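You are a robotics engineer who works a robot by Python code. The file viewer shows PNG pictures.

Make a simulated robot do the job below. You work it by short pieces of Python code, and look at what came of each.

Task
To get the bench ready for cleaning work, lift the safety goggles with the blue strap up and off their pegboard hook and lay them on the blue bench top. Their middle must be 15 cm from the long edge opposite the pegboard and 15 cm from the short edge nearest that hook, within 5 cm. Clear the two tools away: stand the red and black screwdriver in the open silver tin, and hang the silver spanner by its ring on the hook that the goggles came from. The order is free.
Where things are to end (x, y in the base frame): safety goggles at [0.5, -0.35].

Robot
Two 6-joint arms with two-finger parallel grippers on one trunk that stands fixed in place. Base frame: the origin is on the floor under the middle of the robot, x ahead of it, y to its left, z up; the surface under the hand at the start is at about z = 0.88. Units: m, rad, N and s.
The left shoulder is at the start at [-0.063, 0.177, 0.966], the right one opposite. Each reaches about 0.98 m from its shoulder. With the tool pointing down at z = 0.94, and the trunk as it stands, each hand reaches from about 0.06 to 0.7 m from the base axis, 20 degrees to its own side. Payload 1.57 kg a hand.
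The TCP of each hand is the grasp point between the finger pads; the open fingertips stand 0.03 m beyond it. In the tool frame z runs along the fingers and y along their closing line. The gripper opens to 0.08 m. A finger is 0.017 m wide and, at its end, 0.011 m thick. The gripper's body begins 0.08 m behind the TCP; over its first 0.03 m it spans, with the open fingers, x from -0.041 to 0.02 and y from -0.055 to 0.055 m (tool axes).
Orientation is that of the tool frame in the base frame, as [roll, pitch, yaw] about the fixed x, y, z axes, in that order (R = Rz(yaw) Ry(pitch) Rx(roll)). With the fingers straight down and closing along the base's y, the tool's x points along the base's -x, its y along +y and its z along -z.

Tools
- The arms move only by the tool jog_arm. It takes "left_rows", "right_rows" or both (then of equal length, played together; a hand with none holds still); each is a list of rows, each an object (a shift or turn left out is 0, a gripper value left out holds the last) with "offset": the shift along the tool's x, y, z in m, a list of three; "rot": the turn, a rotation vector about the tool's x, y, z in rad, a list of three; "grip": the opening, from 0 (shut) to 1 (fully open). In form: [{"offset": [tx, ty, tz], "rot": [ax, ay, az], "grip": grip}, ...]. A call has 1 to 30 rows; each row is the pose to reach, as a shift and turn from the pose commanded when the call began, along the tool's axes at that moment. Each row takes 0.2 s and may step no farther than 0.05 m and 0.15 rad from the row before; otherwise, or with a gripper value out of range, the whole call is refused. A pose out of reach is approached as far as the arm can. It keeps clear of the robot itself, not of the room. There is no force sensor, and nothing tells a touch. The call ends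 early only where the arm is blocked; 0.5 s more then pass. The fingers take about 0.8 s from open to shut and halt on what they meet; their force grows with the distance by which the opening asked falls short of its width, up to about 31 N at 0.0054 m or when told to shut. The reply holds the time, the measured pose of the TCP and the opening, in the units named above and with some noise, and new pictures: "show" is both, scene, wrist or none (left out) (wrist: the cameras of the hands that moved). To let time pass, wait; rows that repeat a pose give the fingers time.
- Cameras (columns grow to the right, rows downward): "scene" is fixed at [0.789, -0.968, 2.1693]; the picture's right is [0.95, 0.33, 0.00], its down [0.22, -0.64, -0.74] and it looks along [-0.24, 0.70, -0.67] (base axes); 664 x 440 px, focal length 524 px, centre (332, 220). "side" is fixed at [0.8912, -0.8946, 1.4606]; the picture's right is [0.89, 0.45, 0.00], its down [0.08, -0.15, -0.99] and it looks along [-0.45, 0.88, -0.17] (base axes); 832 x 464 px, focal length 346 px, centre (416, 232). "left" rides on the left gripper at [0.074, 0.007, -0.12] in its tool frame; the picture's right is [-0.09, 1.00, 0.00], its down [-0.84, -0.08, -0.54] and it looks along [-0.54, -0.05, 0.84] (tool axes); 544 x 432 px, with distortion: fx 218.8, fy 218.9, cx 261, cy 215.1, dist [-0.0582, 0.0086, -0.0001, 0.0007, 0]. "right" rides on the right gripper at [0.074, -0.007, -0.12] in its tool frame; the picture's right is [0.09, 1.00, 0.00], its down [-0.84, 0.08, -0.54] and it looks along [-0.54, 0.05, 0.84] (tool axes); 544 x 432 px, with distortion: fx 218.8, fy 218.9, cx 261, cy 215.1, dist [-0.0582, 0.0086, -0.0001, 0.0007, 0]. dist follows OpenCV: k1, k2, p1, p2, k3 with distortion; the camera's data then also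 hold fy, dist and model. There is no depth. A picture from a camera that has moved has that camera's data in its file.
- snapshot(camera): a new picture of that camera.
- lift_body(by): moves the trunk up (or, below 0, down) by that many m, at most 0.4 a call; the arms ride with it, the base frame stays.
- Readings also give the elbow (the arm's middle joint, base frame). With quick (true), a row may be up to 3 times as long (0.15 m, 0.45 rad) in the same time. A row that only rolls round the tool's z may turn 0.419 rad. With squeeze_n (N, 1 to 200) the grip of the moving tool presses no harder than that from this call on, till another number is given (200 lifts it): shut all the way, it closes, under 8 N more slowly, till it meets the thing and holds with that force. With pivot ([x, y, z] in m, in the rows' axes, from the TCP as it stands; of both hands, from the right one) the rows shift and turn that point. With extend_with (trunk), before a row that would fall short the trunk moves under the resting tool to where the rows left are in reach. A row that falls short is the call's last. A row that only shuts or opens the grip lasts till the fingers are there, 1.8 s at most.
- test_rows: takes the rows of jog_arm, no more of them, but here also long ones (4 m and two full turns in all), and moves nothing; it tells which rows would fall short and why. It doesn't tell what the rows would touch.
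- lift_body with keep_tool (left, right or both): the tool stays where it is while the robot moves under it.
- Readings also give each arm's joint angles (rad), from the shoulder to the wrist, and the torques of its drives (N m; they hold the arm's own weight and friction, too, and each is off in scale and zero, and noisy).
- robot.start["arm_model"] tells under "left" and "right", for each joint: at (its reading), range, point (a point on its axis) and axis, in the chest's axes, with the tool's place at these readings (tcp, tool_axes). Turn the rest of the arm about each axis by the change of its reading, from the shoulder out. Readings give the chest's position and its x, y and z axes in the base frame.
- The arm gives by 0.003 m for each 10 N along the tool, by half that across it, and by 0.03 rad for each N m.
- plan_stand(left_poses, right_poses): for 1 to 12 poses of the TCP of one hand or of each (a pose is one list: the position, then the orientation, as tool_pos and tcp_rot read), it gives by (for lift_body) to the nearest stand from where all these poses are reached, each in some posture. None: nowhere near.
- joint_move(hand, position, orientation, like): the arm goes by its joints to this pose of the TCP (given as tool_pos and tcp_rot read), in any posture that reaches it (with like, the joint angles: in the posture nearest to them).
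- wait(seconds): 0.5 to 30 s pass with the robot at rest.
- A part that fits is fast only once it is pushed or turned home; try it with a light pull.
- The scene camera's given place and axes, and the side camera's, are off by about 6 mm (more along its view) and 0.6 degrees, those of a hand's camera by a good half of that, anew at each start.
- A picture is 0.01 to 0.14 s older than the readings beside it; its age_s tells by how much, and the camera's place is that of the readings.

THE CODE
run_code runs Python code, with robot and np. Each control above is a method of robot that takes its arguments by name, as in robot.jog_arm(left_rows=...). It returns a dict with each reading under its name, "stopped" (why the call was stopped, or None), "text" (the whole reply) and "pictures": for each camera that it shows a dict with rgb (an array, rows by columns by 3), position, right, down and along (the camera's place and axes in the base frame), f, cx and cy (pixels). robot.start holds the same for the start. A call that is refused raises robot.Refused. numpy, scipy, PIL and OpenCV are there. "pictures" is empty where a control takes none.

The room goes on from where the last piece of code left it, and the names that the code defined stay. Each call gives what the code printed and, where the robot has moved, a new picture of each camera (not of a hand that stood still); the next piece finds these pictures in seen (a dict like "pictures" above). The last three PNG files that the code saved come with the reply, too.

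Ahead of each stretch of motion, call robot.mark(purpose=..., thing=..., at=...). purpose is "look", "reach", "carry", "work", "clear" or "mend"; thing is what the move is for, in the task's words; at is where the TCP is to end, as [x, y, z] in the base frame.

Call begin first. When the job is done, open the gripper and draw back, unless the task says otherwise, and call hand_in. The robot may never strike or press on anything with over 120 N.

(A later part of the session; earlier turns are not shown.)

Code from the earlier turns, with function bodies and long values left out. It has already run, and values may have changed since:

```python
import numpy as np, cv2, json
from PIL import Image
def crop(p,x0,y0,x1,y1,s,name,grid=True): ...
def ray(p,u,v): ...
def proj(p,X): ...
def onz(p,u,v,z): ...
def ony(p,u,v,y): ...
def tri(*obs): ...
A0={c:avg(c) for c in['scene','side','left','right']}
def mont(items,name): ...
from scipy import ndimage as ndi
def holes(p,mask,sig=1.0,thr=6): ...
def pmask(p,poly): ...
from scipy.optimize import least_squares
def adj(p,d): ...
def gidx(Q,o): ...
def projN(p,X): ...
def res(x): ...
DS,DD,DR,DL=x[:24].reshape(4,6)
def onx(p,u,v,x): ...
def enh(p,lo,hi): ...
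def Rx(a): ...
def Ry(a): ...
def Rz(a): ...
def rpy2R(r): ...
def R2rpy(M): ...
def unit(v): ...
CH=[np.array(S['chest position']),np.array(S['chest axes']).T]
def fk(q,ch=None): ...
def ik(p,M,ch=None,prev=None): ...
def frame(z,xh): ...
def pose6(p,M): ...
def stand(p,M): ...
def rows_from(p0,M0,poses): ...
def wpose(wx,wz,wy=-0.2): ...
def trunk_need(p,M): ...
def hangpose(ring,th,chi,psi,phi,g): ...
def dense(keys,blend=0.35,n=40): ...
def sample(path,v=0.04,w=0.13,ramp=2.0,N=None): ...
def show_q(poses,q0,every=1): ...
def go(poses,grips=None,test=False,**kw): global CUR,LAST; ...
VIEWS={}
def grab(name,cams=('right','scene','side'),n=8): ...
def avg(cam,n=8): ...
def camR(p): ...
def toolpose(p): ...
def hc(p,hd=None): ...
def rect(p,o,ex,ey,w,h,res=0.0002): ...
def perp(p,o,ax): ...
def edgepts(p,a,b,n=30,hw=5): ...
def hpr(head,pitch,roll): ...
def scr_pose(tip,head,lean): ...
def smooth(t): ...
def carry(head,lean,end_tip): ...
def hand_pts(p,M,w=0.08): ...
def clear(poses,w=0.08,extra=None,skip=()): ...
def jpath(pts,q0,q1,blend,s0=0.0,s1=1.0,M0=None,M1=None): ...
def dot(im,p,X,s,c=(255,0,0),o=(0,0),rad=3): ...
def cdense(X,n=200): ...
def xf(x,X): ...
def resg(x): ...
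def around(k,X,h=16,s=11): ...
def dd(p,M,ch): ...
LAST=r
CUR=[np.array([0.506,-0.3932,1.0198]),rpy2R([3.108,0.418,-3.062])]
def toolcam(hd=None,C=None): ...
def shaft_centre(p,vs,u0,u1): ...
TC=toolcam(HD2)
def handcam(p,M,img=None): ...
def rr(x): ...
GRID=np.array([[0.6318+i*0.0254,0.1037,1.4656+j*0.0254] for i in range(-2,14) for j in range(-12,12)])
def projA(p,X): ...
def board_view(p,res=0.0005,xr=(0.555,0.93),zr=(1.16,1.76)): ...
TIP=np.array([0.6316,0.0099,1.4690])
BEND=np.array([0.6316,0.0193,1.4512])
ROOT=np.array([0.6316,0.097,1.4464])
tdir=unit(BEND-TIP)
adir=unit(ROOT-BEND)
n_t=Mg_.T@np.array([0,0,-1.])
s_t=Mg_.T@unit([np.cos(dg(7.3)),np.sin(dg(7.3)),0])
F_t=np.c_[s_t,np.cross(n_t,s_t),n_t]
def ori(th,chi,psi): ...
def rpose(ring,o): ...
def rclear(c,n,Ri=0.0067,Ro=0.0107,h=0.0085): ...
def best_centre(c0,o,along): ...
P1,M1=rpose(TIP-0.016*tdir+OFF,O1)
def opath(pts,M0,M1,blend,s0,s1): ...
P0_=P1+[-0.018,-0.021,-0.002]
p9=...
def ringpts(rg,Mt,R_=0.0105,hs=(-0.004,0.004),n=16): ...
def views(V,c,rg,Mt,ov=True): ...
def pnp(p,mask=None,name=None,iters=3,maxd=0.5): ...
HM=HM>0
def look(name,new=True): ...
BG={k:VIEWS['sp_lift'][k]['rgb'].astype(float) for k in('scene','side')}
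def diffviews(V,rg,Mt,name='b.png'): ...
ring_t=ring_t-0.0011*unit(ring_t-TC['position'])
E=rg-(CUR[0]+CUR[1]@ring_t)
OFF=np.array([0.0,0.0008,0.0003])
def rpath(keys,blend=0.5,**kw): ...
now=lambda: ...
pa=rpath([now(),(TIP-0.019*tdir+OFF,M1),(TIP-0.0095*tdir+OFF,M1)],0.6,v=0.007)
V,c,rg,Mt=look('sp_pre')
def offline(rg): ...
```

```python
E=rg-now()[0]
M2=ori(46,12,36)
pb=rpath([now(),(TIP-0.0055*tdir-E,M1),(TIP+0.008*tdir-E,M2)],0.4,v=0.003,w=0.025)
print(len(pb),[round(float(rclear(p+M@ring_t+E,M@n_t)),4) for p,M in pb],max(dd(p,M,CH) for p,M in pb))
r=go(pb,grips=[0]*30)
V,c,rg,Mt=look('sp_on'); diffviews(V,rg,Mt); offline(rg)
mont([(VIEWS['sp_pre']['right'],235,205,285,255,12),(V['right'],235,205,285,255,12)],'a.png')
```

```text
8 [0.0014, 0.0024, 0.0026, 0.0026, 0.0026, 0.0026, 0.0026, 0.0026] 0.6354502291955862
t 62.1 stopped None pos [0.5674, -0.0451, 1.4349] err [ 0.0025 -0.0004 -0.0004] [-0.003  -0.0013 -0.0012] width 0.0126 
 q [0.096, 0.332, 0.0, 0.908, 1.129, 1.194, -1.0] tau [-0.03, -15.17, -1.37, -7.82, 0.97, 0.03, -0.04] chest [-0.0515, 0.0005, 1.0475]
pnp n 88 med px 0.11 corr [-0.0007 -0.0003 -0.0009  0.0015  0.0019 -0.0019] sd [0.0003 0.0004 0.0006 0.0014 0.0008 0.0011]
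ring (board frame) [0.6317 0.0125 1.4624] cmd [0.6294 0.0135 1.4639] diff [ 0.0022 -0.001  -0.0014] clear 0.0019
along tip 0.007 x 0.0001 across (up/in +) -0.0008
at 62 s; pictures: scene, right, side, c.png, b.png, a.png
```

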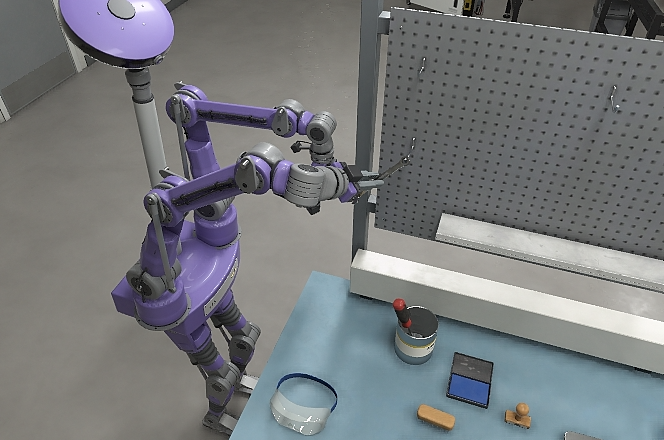

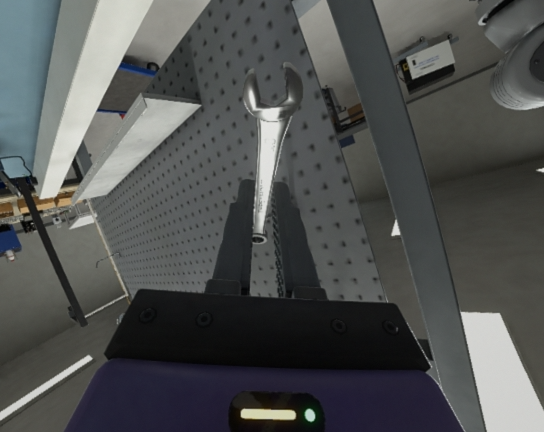

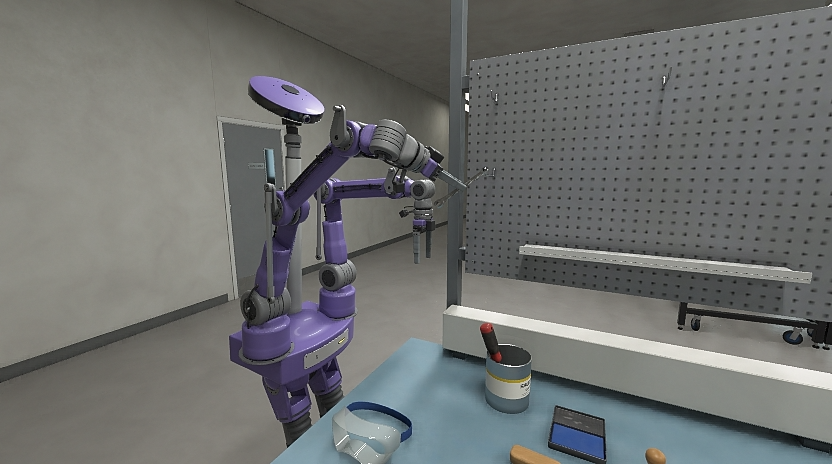

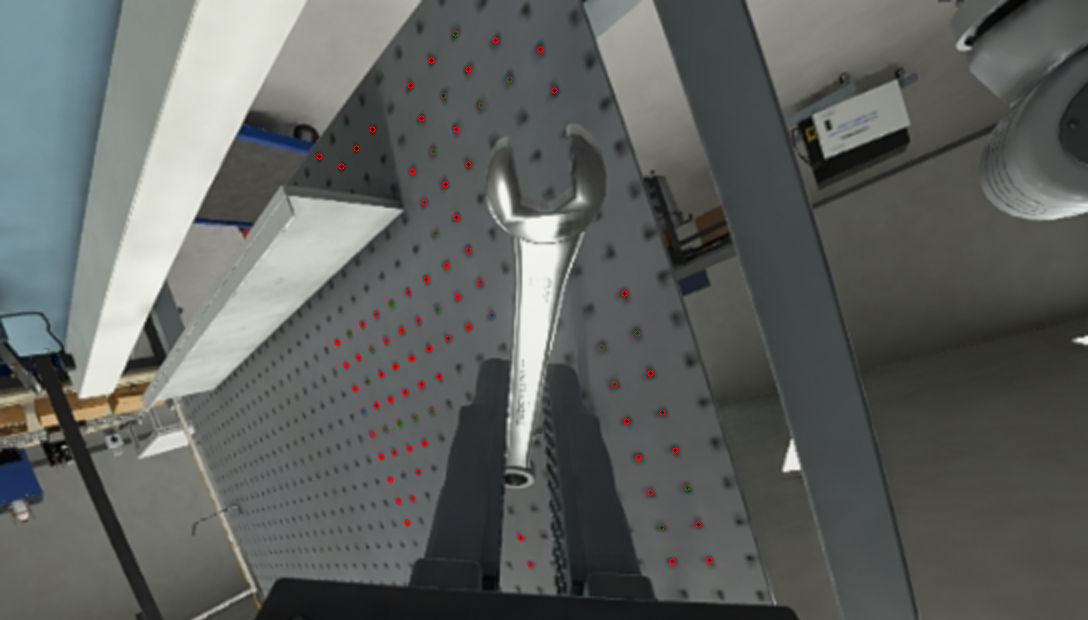

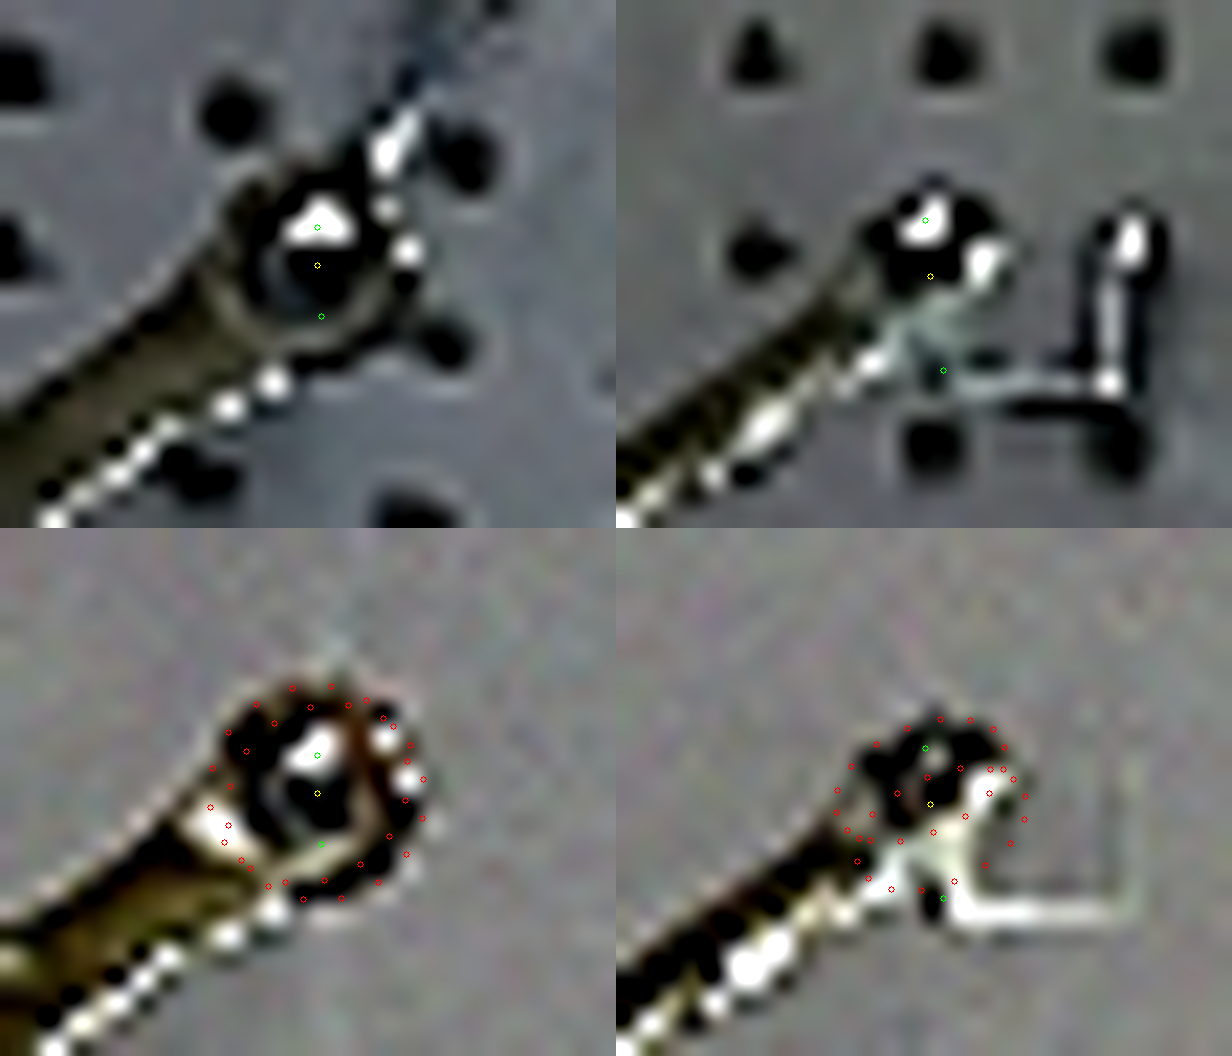

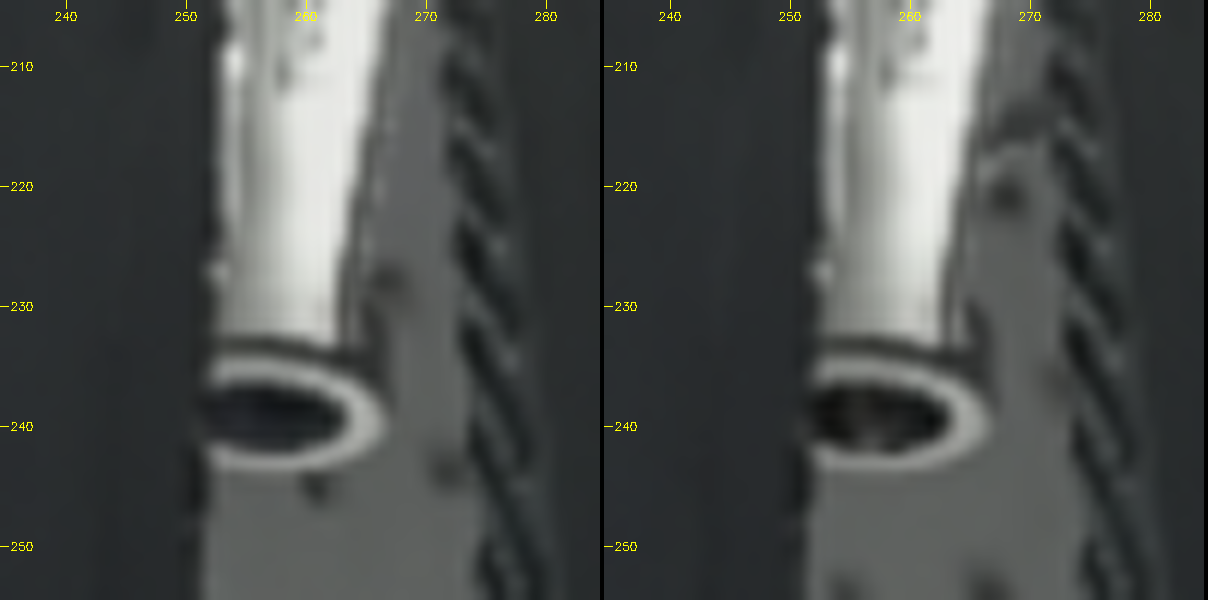

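```python
E=rg-now()[0]
K=[(BEND-0.006*tdir,(44,9,35)),(BEND+[0,-0.001,0.0029],(41,7,33)),(BEND+[0,0.0009,0.0013],(33,6,31)),(BEND+[0,0.003,0.0004],(24,5,28)),(BEND+[0,0.0085,-0.0005],(15,5,25))]
pc=rpath([now()]+[(c_-E,ori(*o)) for c_,o in K],0.45,v=0.003,w=0.04)
print(len(pc),[round(float(rclear(p+M@ring_t+E,M@n_t)),4) for p,M in pc]); show_q(pc,LAST['right_joint angles'],5)
r=go(pc,grips=[0]*30)
V,c,rg,Mt=look('sp_bend'); diffviews(V,rg,Mt); print(rg-BEND)
mont([(VIEWS['sp_on']['right'],235,205,285,255,12),(V['right'],235,205,285,255,12)],'a.png')
```

```text
19 [0.0019, 0.0021, 0.0023, 0.0024, 0.0025, 0.0026, 0.0026, 0.0026, 0.0025, 0.0025, 0.0025, 0.0025, 0.0025, 0.0024, 0.0023, 0.0025, 0.0028, 0.003, 0.0031]
0 [ 0.565 -0.045  1.434] [ 0.1   0.33  0.    0.91  1.13  1.2  -1.  ] 0.632
5 [ 0.575 -0.043  1.417] [ 0.13  0.35  0.    1.05  1.26  1.33 -1.11] 0.621
10 [ 0.58  -0.035  1.402] [ 0.13  0.33  0.    1.24  1.45  1.39 -1.16] 0.592
15 [ 0.586 -0.022  1.388] [ 0.11  0.34  0.    1.42  1.63  1.41 -1.21] 0.566
18 [ 0.589 -0.016  1.383] [ 0.09  0.34  0.    1.48  1.71  1.41 -1.24] 0.557
max joint step [0.01 0.01 0.   0.04 0.04 0.03 0.03]
t 66.2 stopped None pos [0.5911, -0.0155, 1.3841] err [0.0024 0.0001 0.0008] [-0.0007  0.0017  0.0013] width 0.0126 
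 q [0.093, 0.347, 0.0, 1.475, 1.709, 1.408, -1.234] tau [-0.04, -16.82, -1.67, -9.46, 1.2, 0.12, -0.14] chest [-0.0516, 0.0006, 1.0475]
pnp n 132 med px 0.11 corr [-0.0016 -0.0005 -0.0018 -0.      0.0053 -0.0057] sd [0.0002 0.0003 0.0003 0.0009 0.0005 0.0008]
ring (board frame) [0.6318 0.0279 1.4505] cmd [0.6294 0.0288 1.4521] diff [ 0.0024 -0.0009 -0.0016] clear 0.0029
[ 0.0002  0.0086 -0.0007]
at 66 s; pictures: scene, right, side, c.png, b.png, a.png
```

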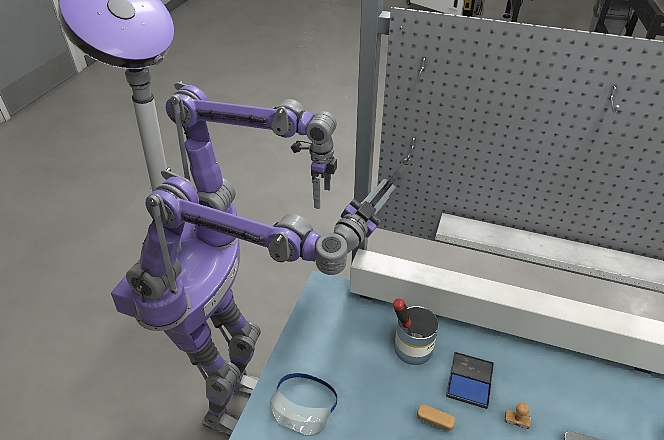

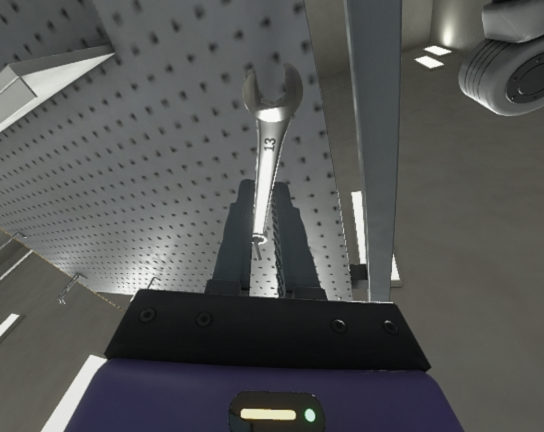

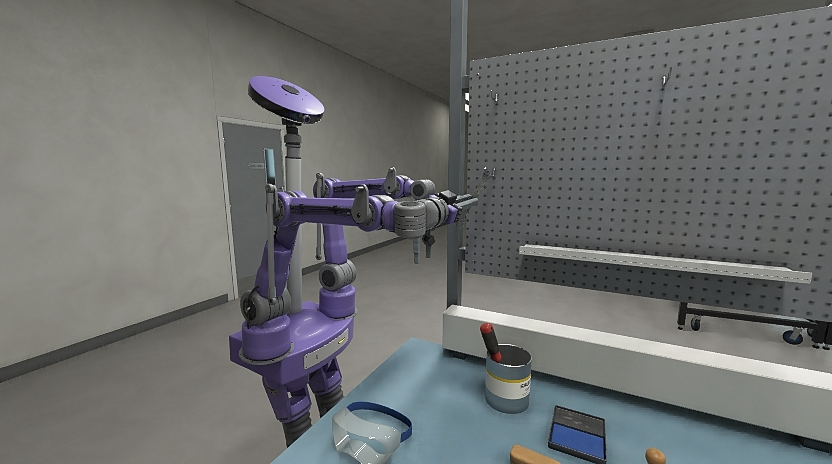

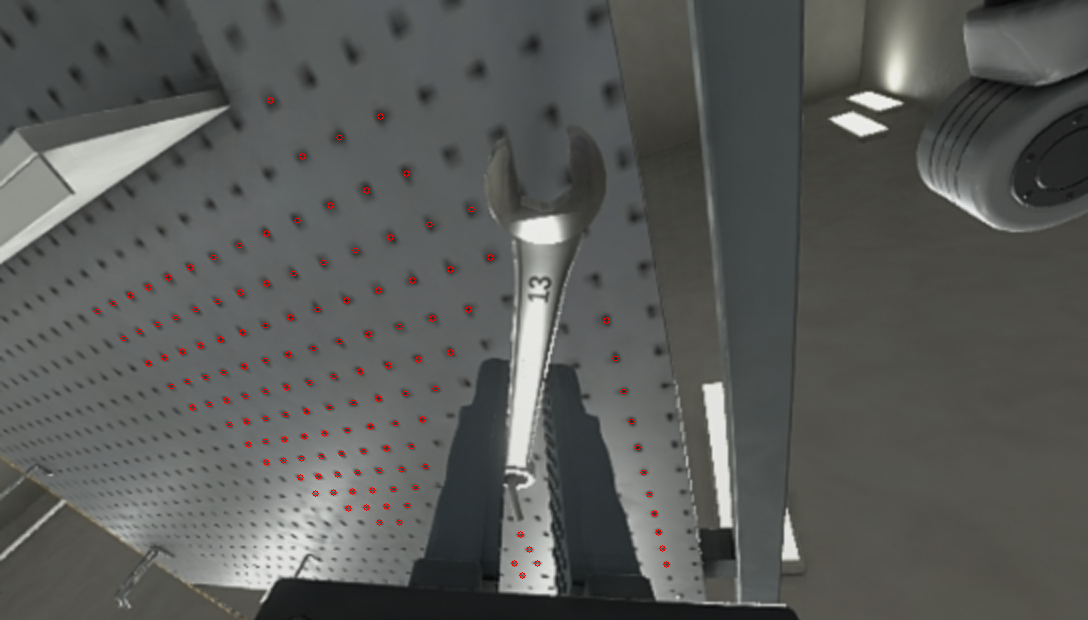

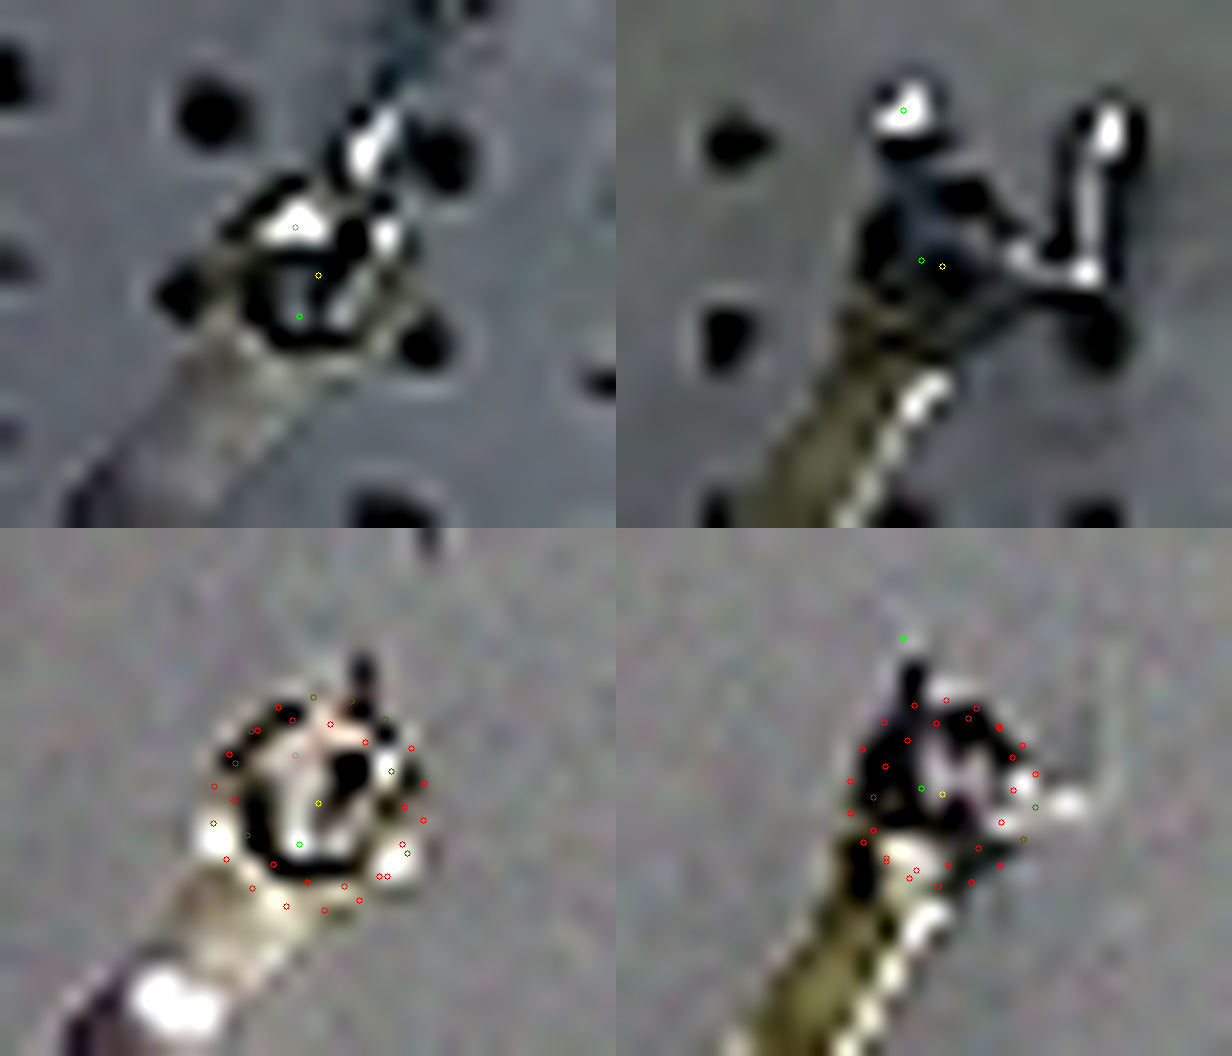

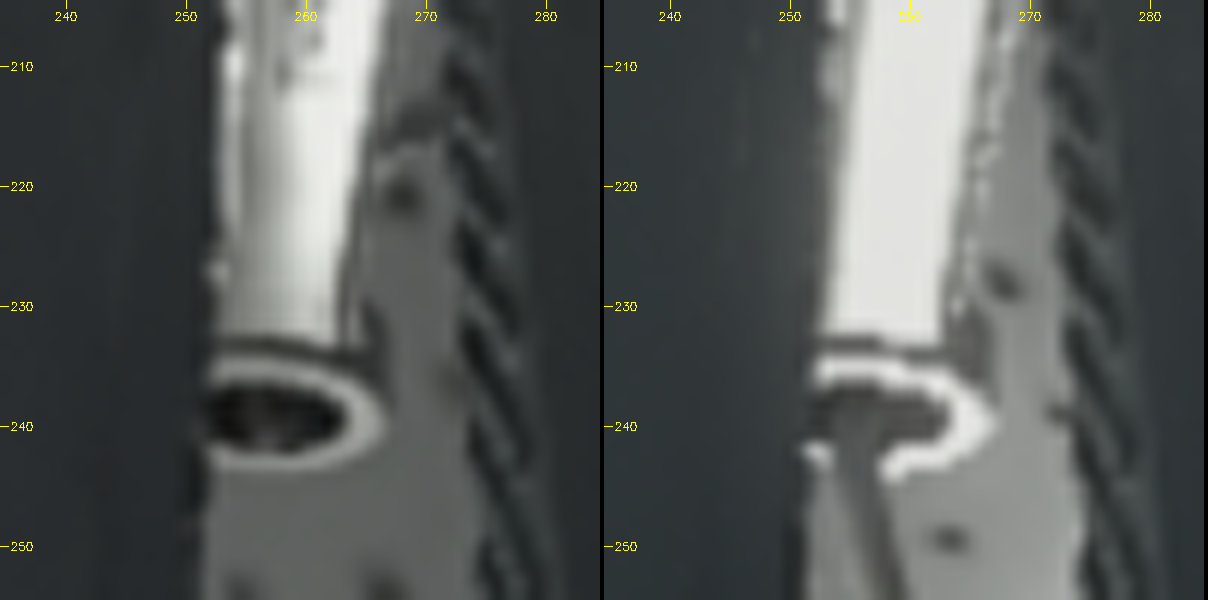

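```python
E=rg-now()[0]
fin=BEND+0.038*adir
K=[(BEND+0.018*adir,(9,4,17)),(fin+[0,-0.002,-0.001],(2,2,1.5)),(fin+[0,0,-0.0038],(1.5,2,0.5))]
pd_=rpath([now()]+[(c_-E,ori(*o)) for c_,o in K],0.45,v=0.004,w=0.05)
print(len(pd_),[round(float(rclear(p+M@ring_t+E,M@n_t)),4) for p,M in pd_]); show_q(pd_,LAST['right_joint angles'],5); clear(pd_,0.04)
robot.mark(purpose='carry',thing='silver spanner',at=[float(v) for v in pd_[-1][0]])
r=go(pd_,grips=[0]*30)
V,c,rg,Mt=look('sp_end'); print(rg-fin, Mt@s_t)
mont([(V['scene'],380,125,440,205,8),(V['side'],460,155,520,235,8)],'b.png')
mont([(V['right'],235,205,285,275,10)],'a.png')
```

```text
13 [0.003, 0.0031, 0.0033, 0.0035, 0.0036, 0.0036, 0.0035, 0.0034, 0.0034, 0.0032, 0.003, 0.001, 0.0002]
0 [ 0.59  -0.015  1.383] [ 0.09  0.35  0.    1.49  1.72  1.42 -1.25] 0.557
5 [0.606 0.004 1.371] [ 0.05  0.47  0.    1.56  1.86  1.48 -1.42] 0.564
10 [0.625 0.024 1.364] [ 0.01  0.62  0.    1.56  1.95  1.55 -1.62] 0.589
12 [0.627 0.028 1.36 ] [-0.    0.64  0.    1.56  1.97  1.56 -1.64] 0.591
max joint step [0.01 0.03 0.   0.02 0.03 0.02 0.04]
{'beam': (0.217, 12), 'board': (0.044, 12), 'post': (0.092, 12), 'shelf': (0.072, 12), 'tin': (0.211, 12), 'bench': (0.331, 12), 'goggles': (0.29, 12), 'hook': (0.061, 0), 'driver': (0.128, 12), 'left': (0.173, 0), 'strap': (0.294, 12)}
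t 69.2 stopped None pos [0.6283, 0.029, 1.3613] err [0.0008 0.0014 0.0008] [ 0.0067  0.0058 -0.0041] width 0.0126 
 q [-0.003, 0.639, 0.0, 1.569, 1.974, 1.552, -1.637] tau [-1.04, -20.91, -1.54, -7.89, 0.15, 0.37, -0.17] chest [-0.0517, 0.0004, 1.0476]
pnp n 137 med px 0.18 corr [-0.0002 -0.0015 -0.0032  0.0026  0.004  -0.0009] sd [0.0002 0.0003 0.0002 0.0007 0.0005 0.0008]
ring (board frame) [0.6313 0.0569 1.4448] cmd [0.6292 0.0581 1.4467] diff [ 0.0021 -0.0012 -0.0019] clear -0.0001
[-0.0003 -0.0003 -0.0041] [0.0195 0.0164 0.9997]
at 69 s; pictures: scene, right, side, c.png, b.png, a.png
```

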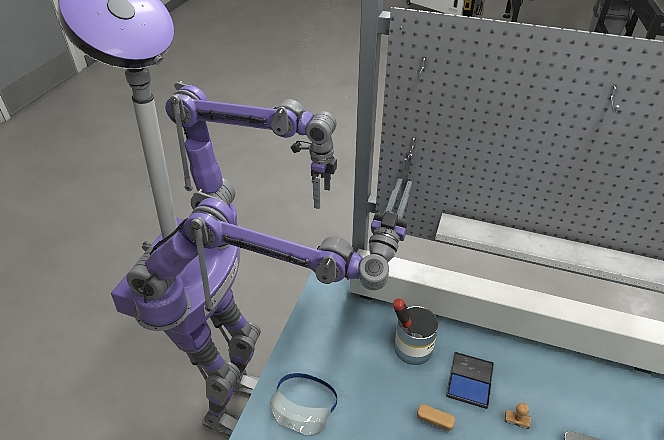

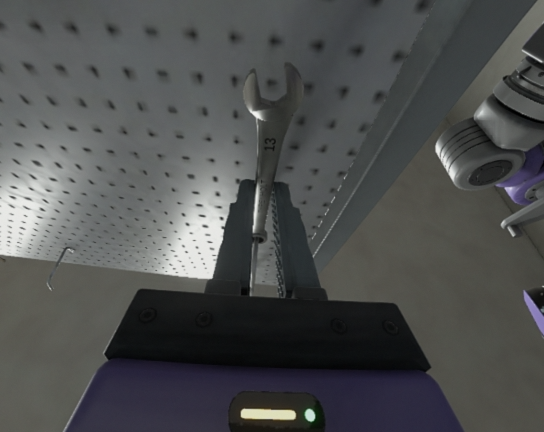

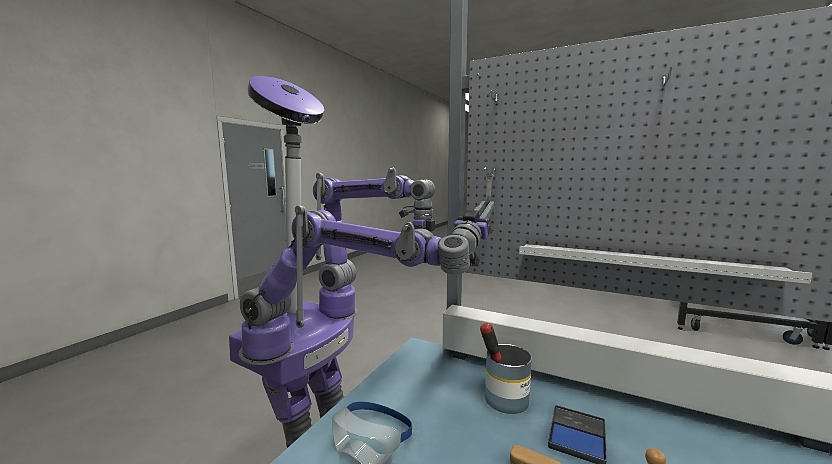

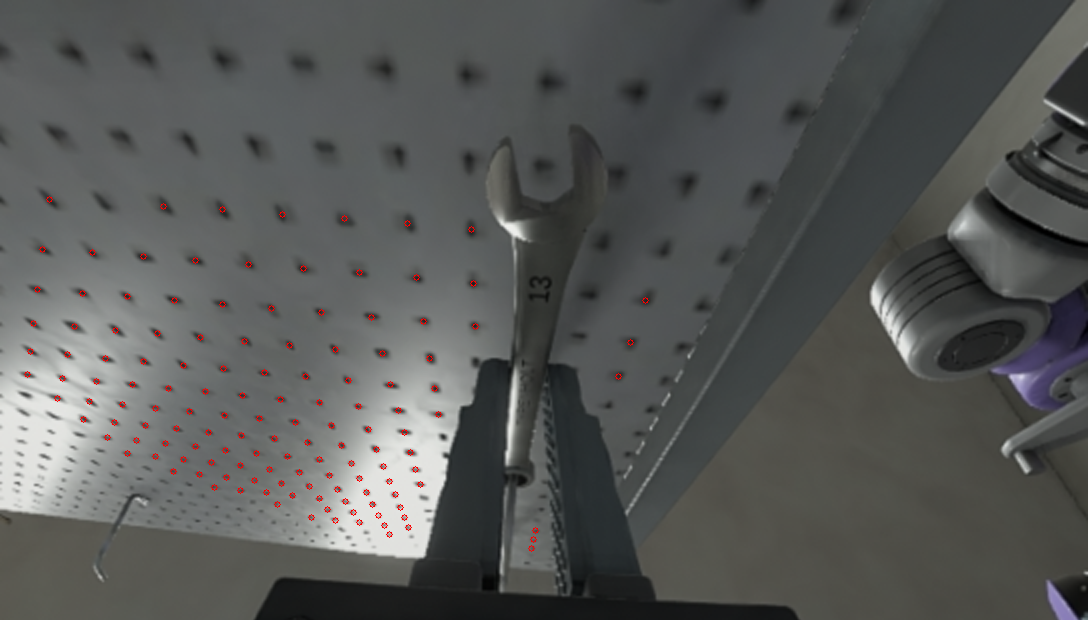

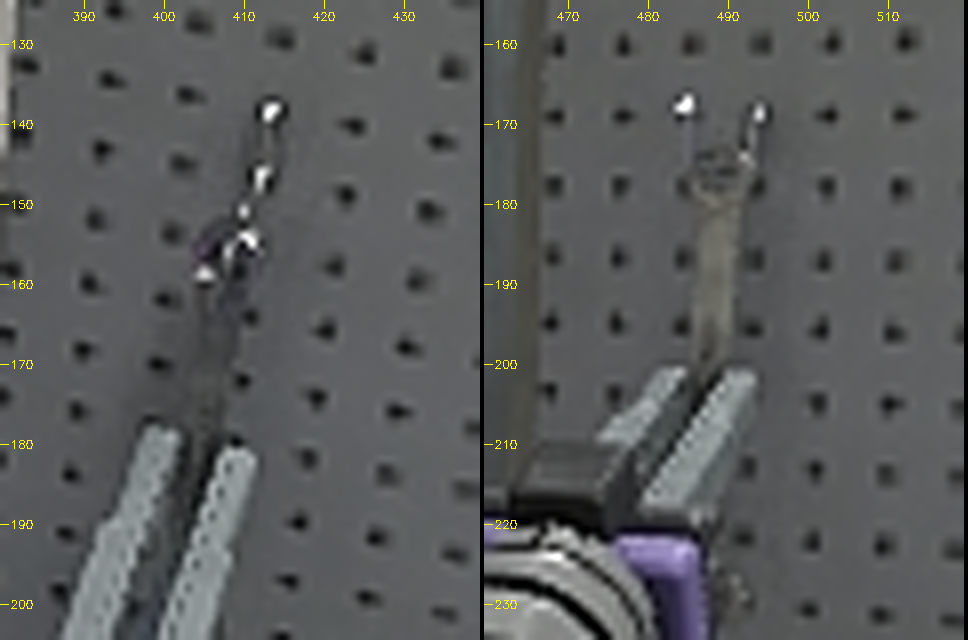

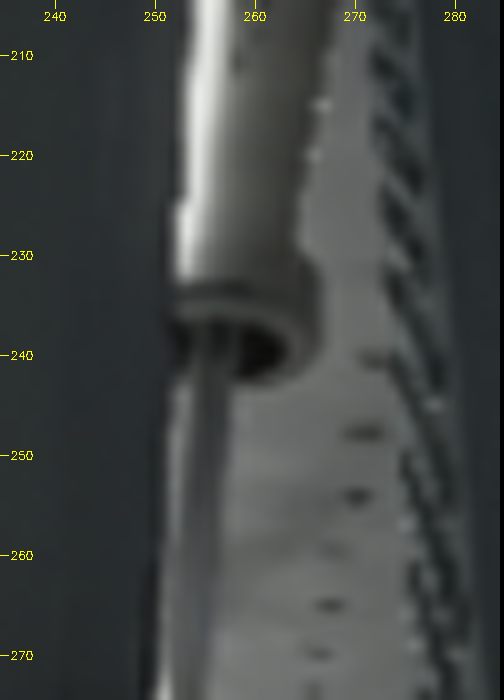

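```python
away=CUR[0]+[-0.05,-0.15,-0.05]
robot.mark(purpose='clear',thing='silver spanner',at=[float(v) for v in away])
pe=sample(dense([CUR,(CUR[0]-0.06*CUR[1][:,2],CUR[1]),(away,CUR[1])],0.8),v=0.03)
show_q(pe,LAST['right_joint angles'],3); clear(pe,0.08)
r=go([tuple(CUR)]+pe,grips=[0.55]+list(np.linspace(0.6,1,len(pe))))
V=grab('final')
mont([(V['scene'],380,125,440,215,7),(V['side'],460,155,520,245,7)],'b.png')
crop(V['right'],150,80,400,300,4,'a.png')
mont([(V['scene'],255,285,455,440,4),(V['side'],450,310,560,420,5)],'c.png')
```

```text
0 [0.627 0.021 1.358] [ 0.01  0.64  0.    1.57  1.97  1.57 -1.64] 0.59
3 [ 0.613 -0.049  1.332] [ 0.12  0.62  0.    1.67  1.97  1.68 -1.59] 0.571
6 [ 0.581 -0.116  1.312] [ 0.24  0.57  0.    1.77  1.97  1.78 -1.55] 0.545
7 [ 0.577 -0.122  1.31 ] [ 0.25  0.57  0.    1.78  1.98  1.79 -1.54] 0.543
max joint step [0.04 0.02 0.   0.04 0.01 0.04 0.02]
{'beam': (0.217, 0), 'board': (0.05, 0), 'post': (0.082, 0), 'shelf': (0.074, 0), 'tin': (0.187, 3), 'bench': (0.281, 7), 'goggles': (0.203, 7), 'hook': (0.077, 0), 'driver': (0.112, 2), 'left': (0.168, 0), 'strap': (0.235, 7)}
t 71.8 stopped None pos [0.5799, -0.1206, 1.3084] err [ 0.0024  0.0018 -0.0021] [0.0027 0.0081 0.0004] width 0.0797 
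 q [0.25, 0.574, 0.0, 1.782, 1.977, 1.791, -1.532] tau [0.71, -19.29, -1.16, -8.7, 0.87, 0.17, -0.08] chest [-0.0517, 0.0006, 1.0475]
at 72 s; pictures: scene, right, side, b.png, a.png, c.png
```

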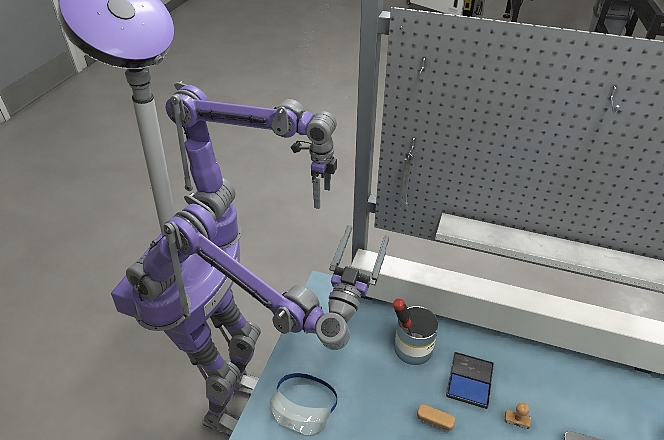

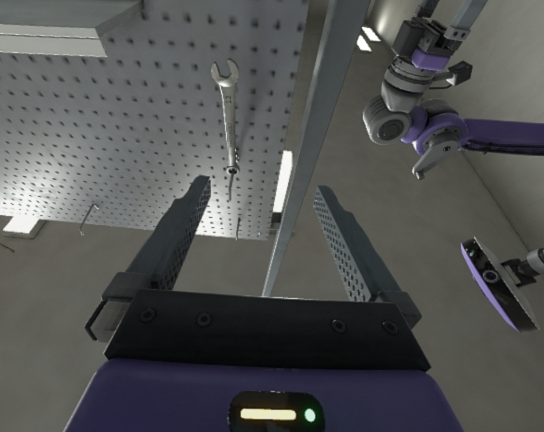

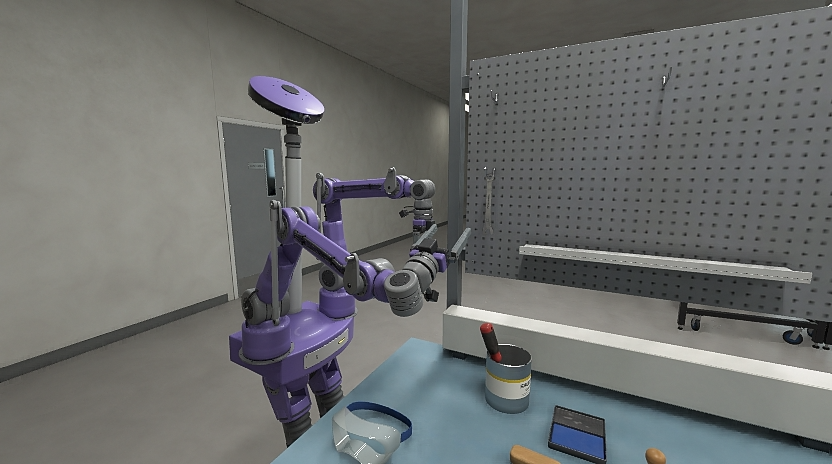

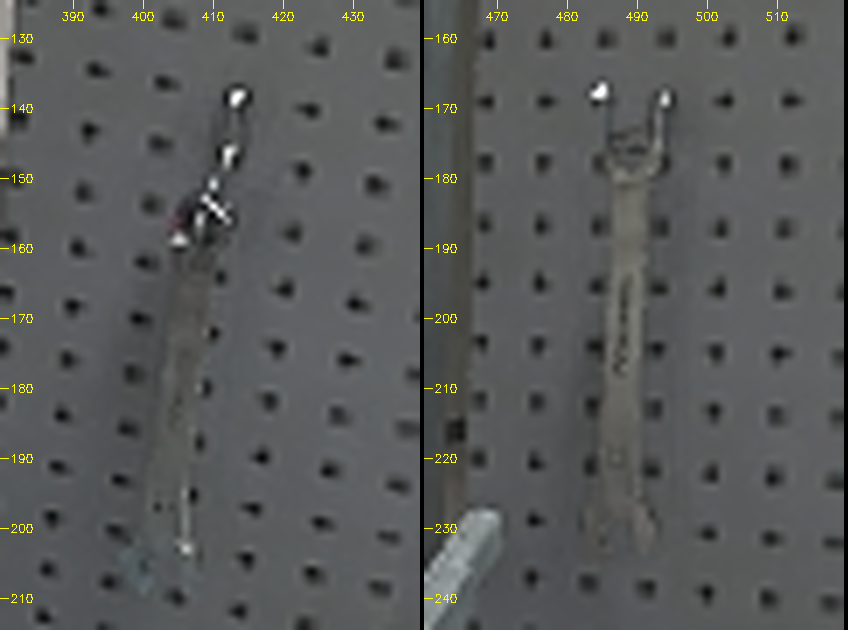

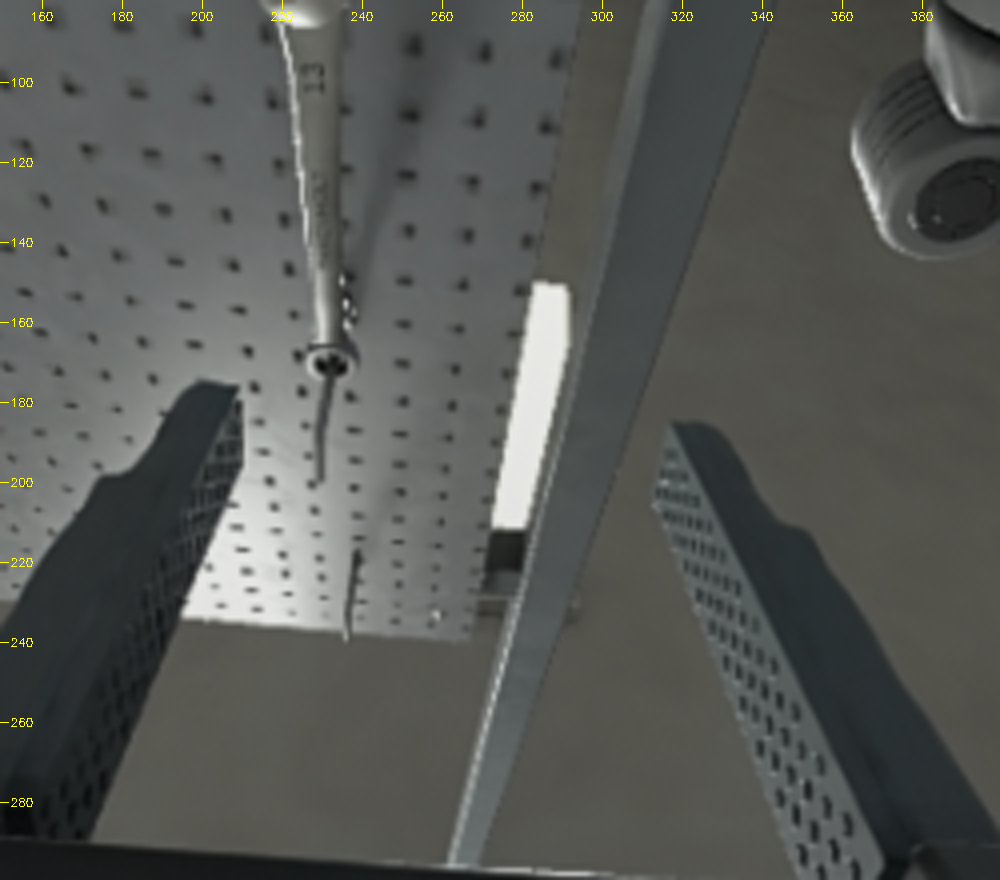

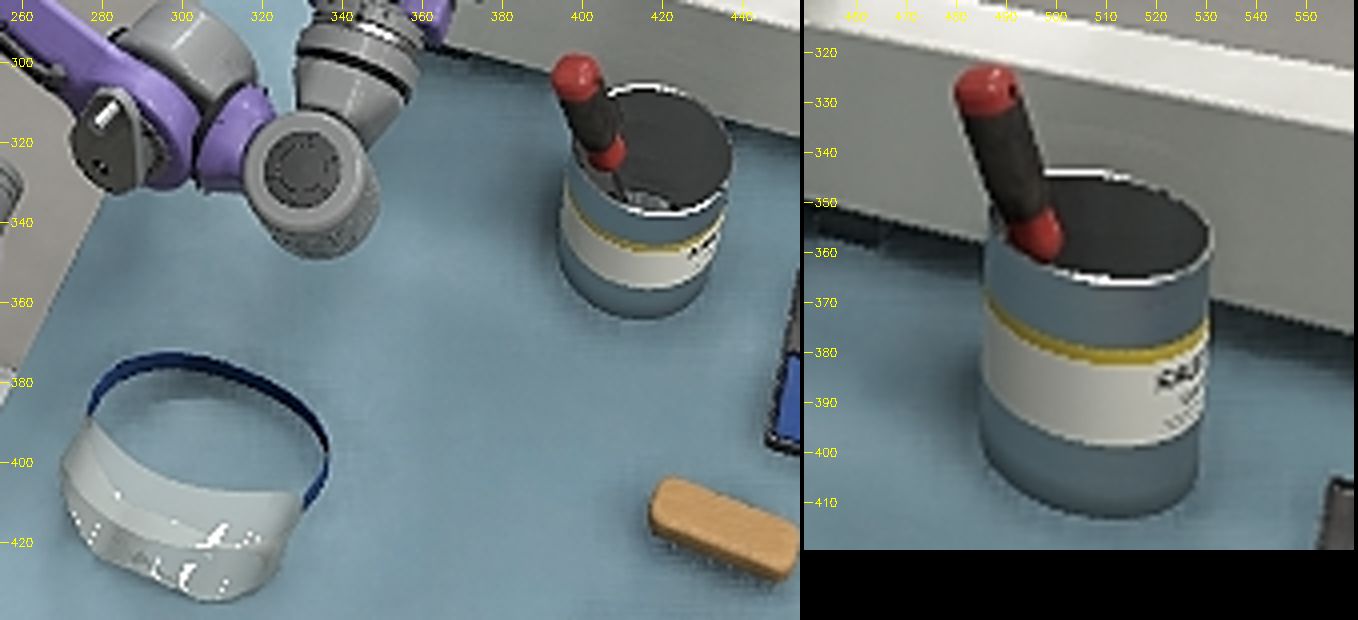

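```python
robot.wait(seconds=2)
V2=grab('final2'); sF,dF=adj(V2['scene'],DS),adj(V2['side'],DD)
for cam in('scene','side'):
    d=np.abs(V2[cam]['rgb'].astype(int)-V[cam]['rgb']).max(2); print(cam,'changed px',(d>30).sum())
a_=tri((sF,330.5,409),(dF,400.5,437.5)); b_=tri((sF,277.5,388),(dF,347,408)); print('strap ends',a_,b_)
print('strap back',onz(sF,313,377,0.90),'lens front',onz(sF,296,429,0.89),onz(sF,298,420.5,0.945))
bt=tri((sF,398.3,301),(dF,486,325))[0]; fe=tri((sF,407.5,325),(dF,497,360))[0]; print('screwdriver lean',np.degrees(np.arccos(unit(bt-fe)[2])))
d=np.abs(V2['scene']['rgb'].astype(int)-A0['scene']['rgb']).max(2)
Image.fromarray(cv2.resize(np.clip(d*4,0,255).astype(np.uint8),None,fx=1.5,fy=1.5)).save('a.png')
```

```text
scene changed px 443
side changed px 301
strap ends (array([ 0.5717, -0.3397,  0.9095]), [0.0004, 0.0004]) (array([ 0.4259, -0.3354,  0.925 ]), [0.0017, 0.0017])
strap back [ 0.4956 -0.2629  0.9   ] lens front [ 0.5037 -0.4086  0.89  ] [ 0.5126 -0.4111  0.945 ]
screwdriver lean 21.33861055290473
at 74 s; pictures: scene, side, a.png
```

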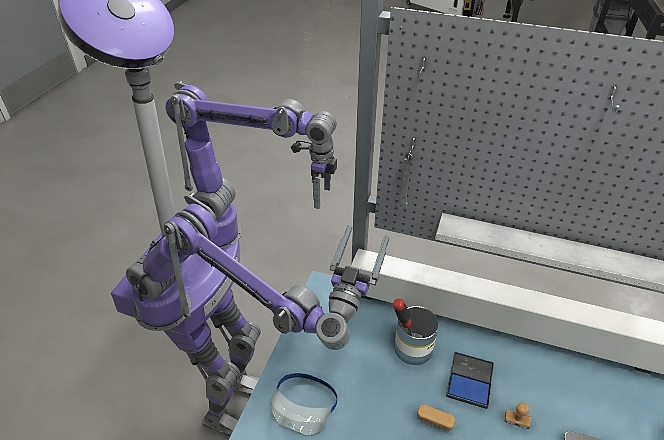

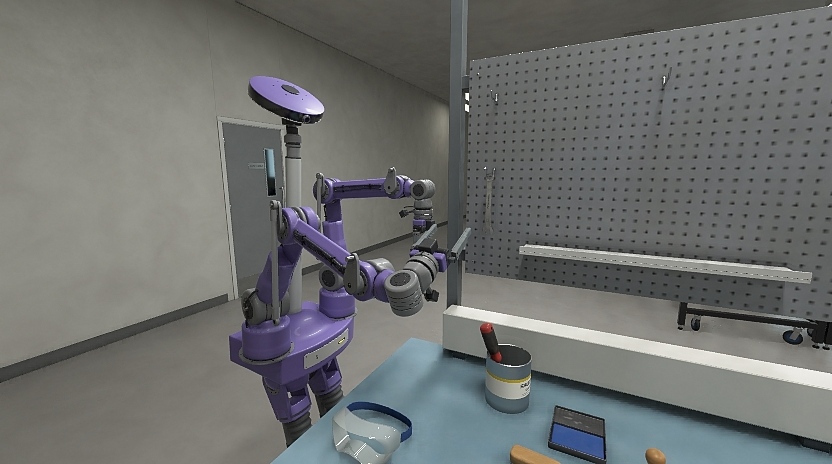

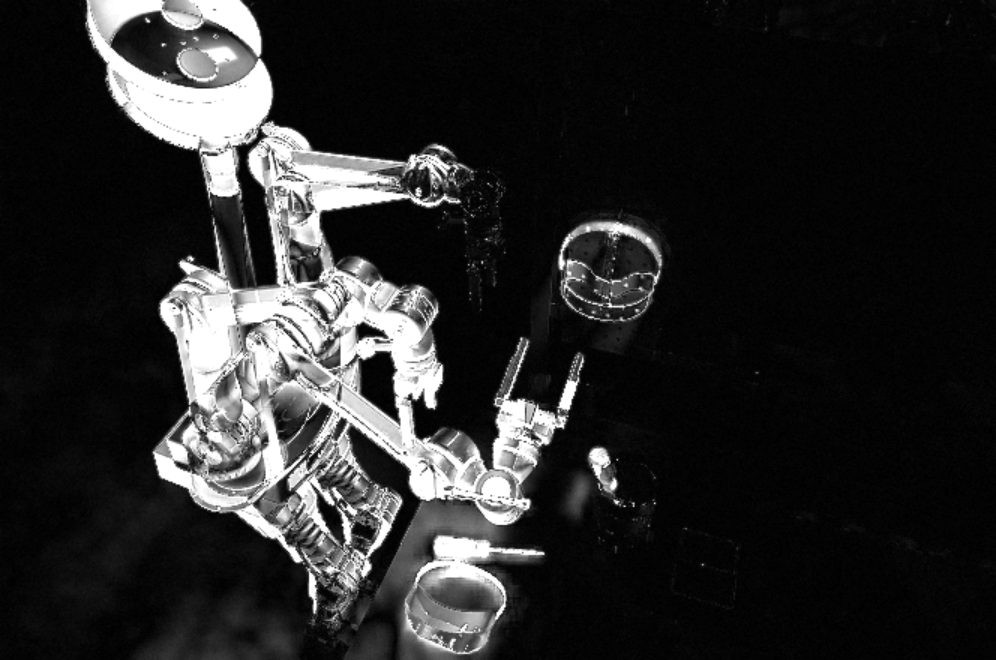

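```python
ims=[]
for cam in('scene','side'):
    d=np.abs(V2[cam]['rgb'].astype(int)-V[cam]['rgb']).max(2); im=(V2[cam]['rgb']*0.5).astype(np.uint8); im[d>20]=[255,0,0]; ims.append(im[:440])
Image.fromarray(np.hstack(ims)).save('a.png')
mont([(V['side'],470,160,510,245,7),(V2['side'],470,160,510,245,7),(V['right'],205,50,255,210,4),(V2['right'],205,50,255,210,4)],'b.png')
```

```text
at 74 s; pictures: a.png, b.png
```

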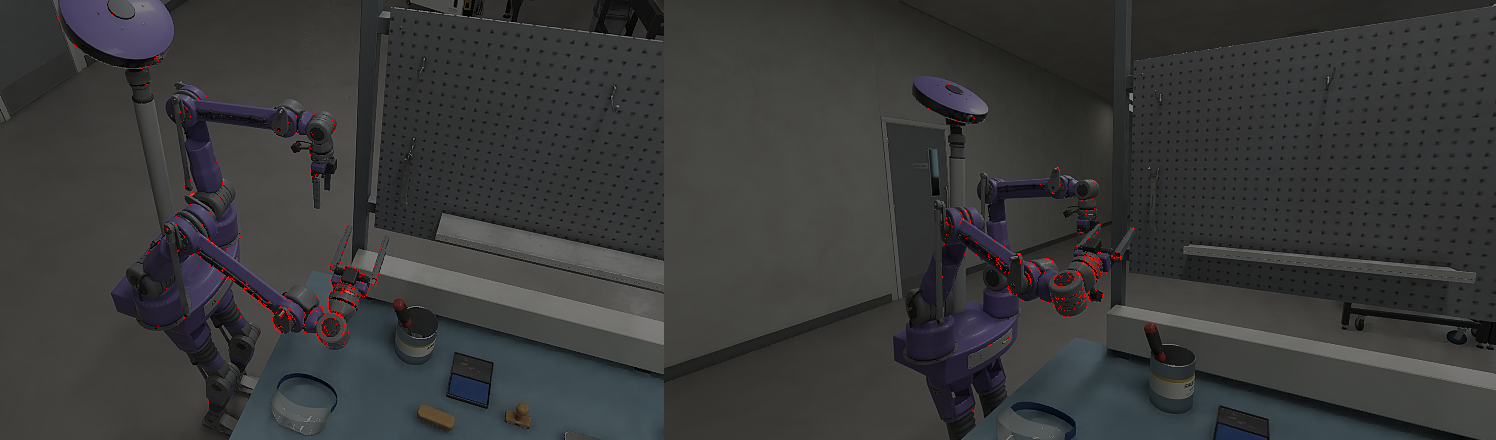

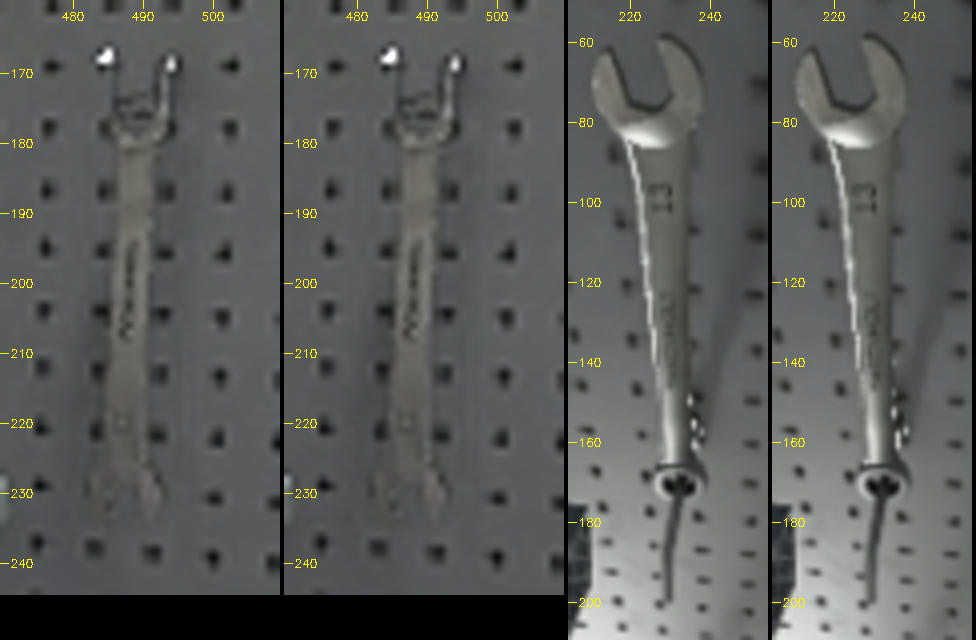

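Request:
hand_in()

```text
Handed in.
```

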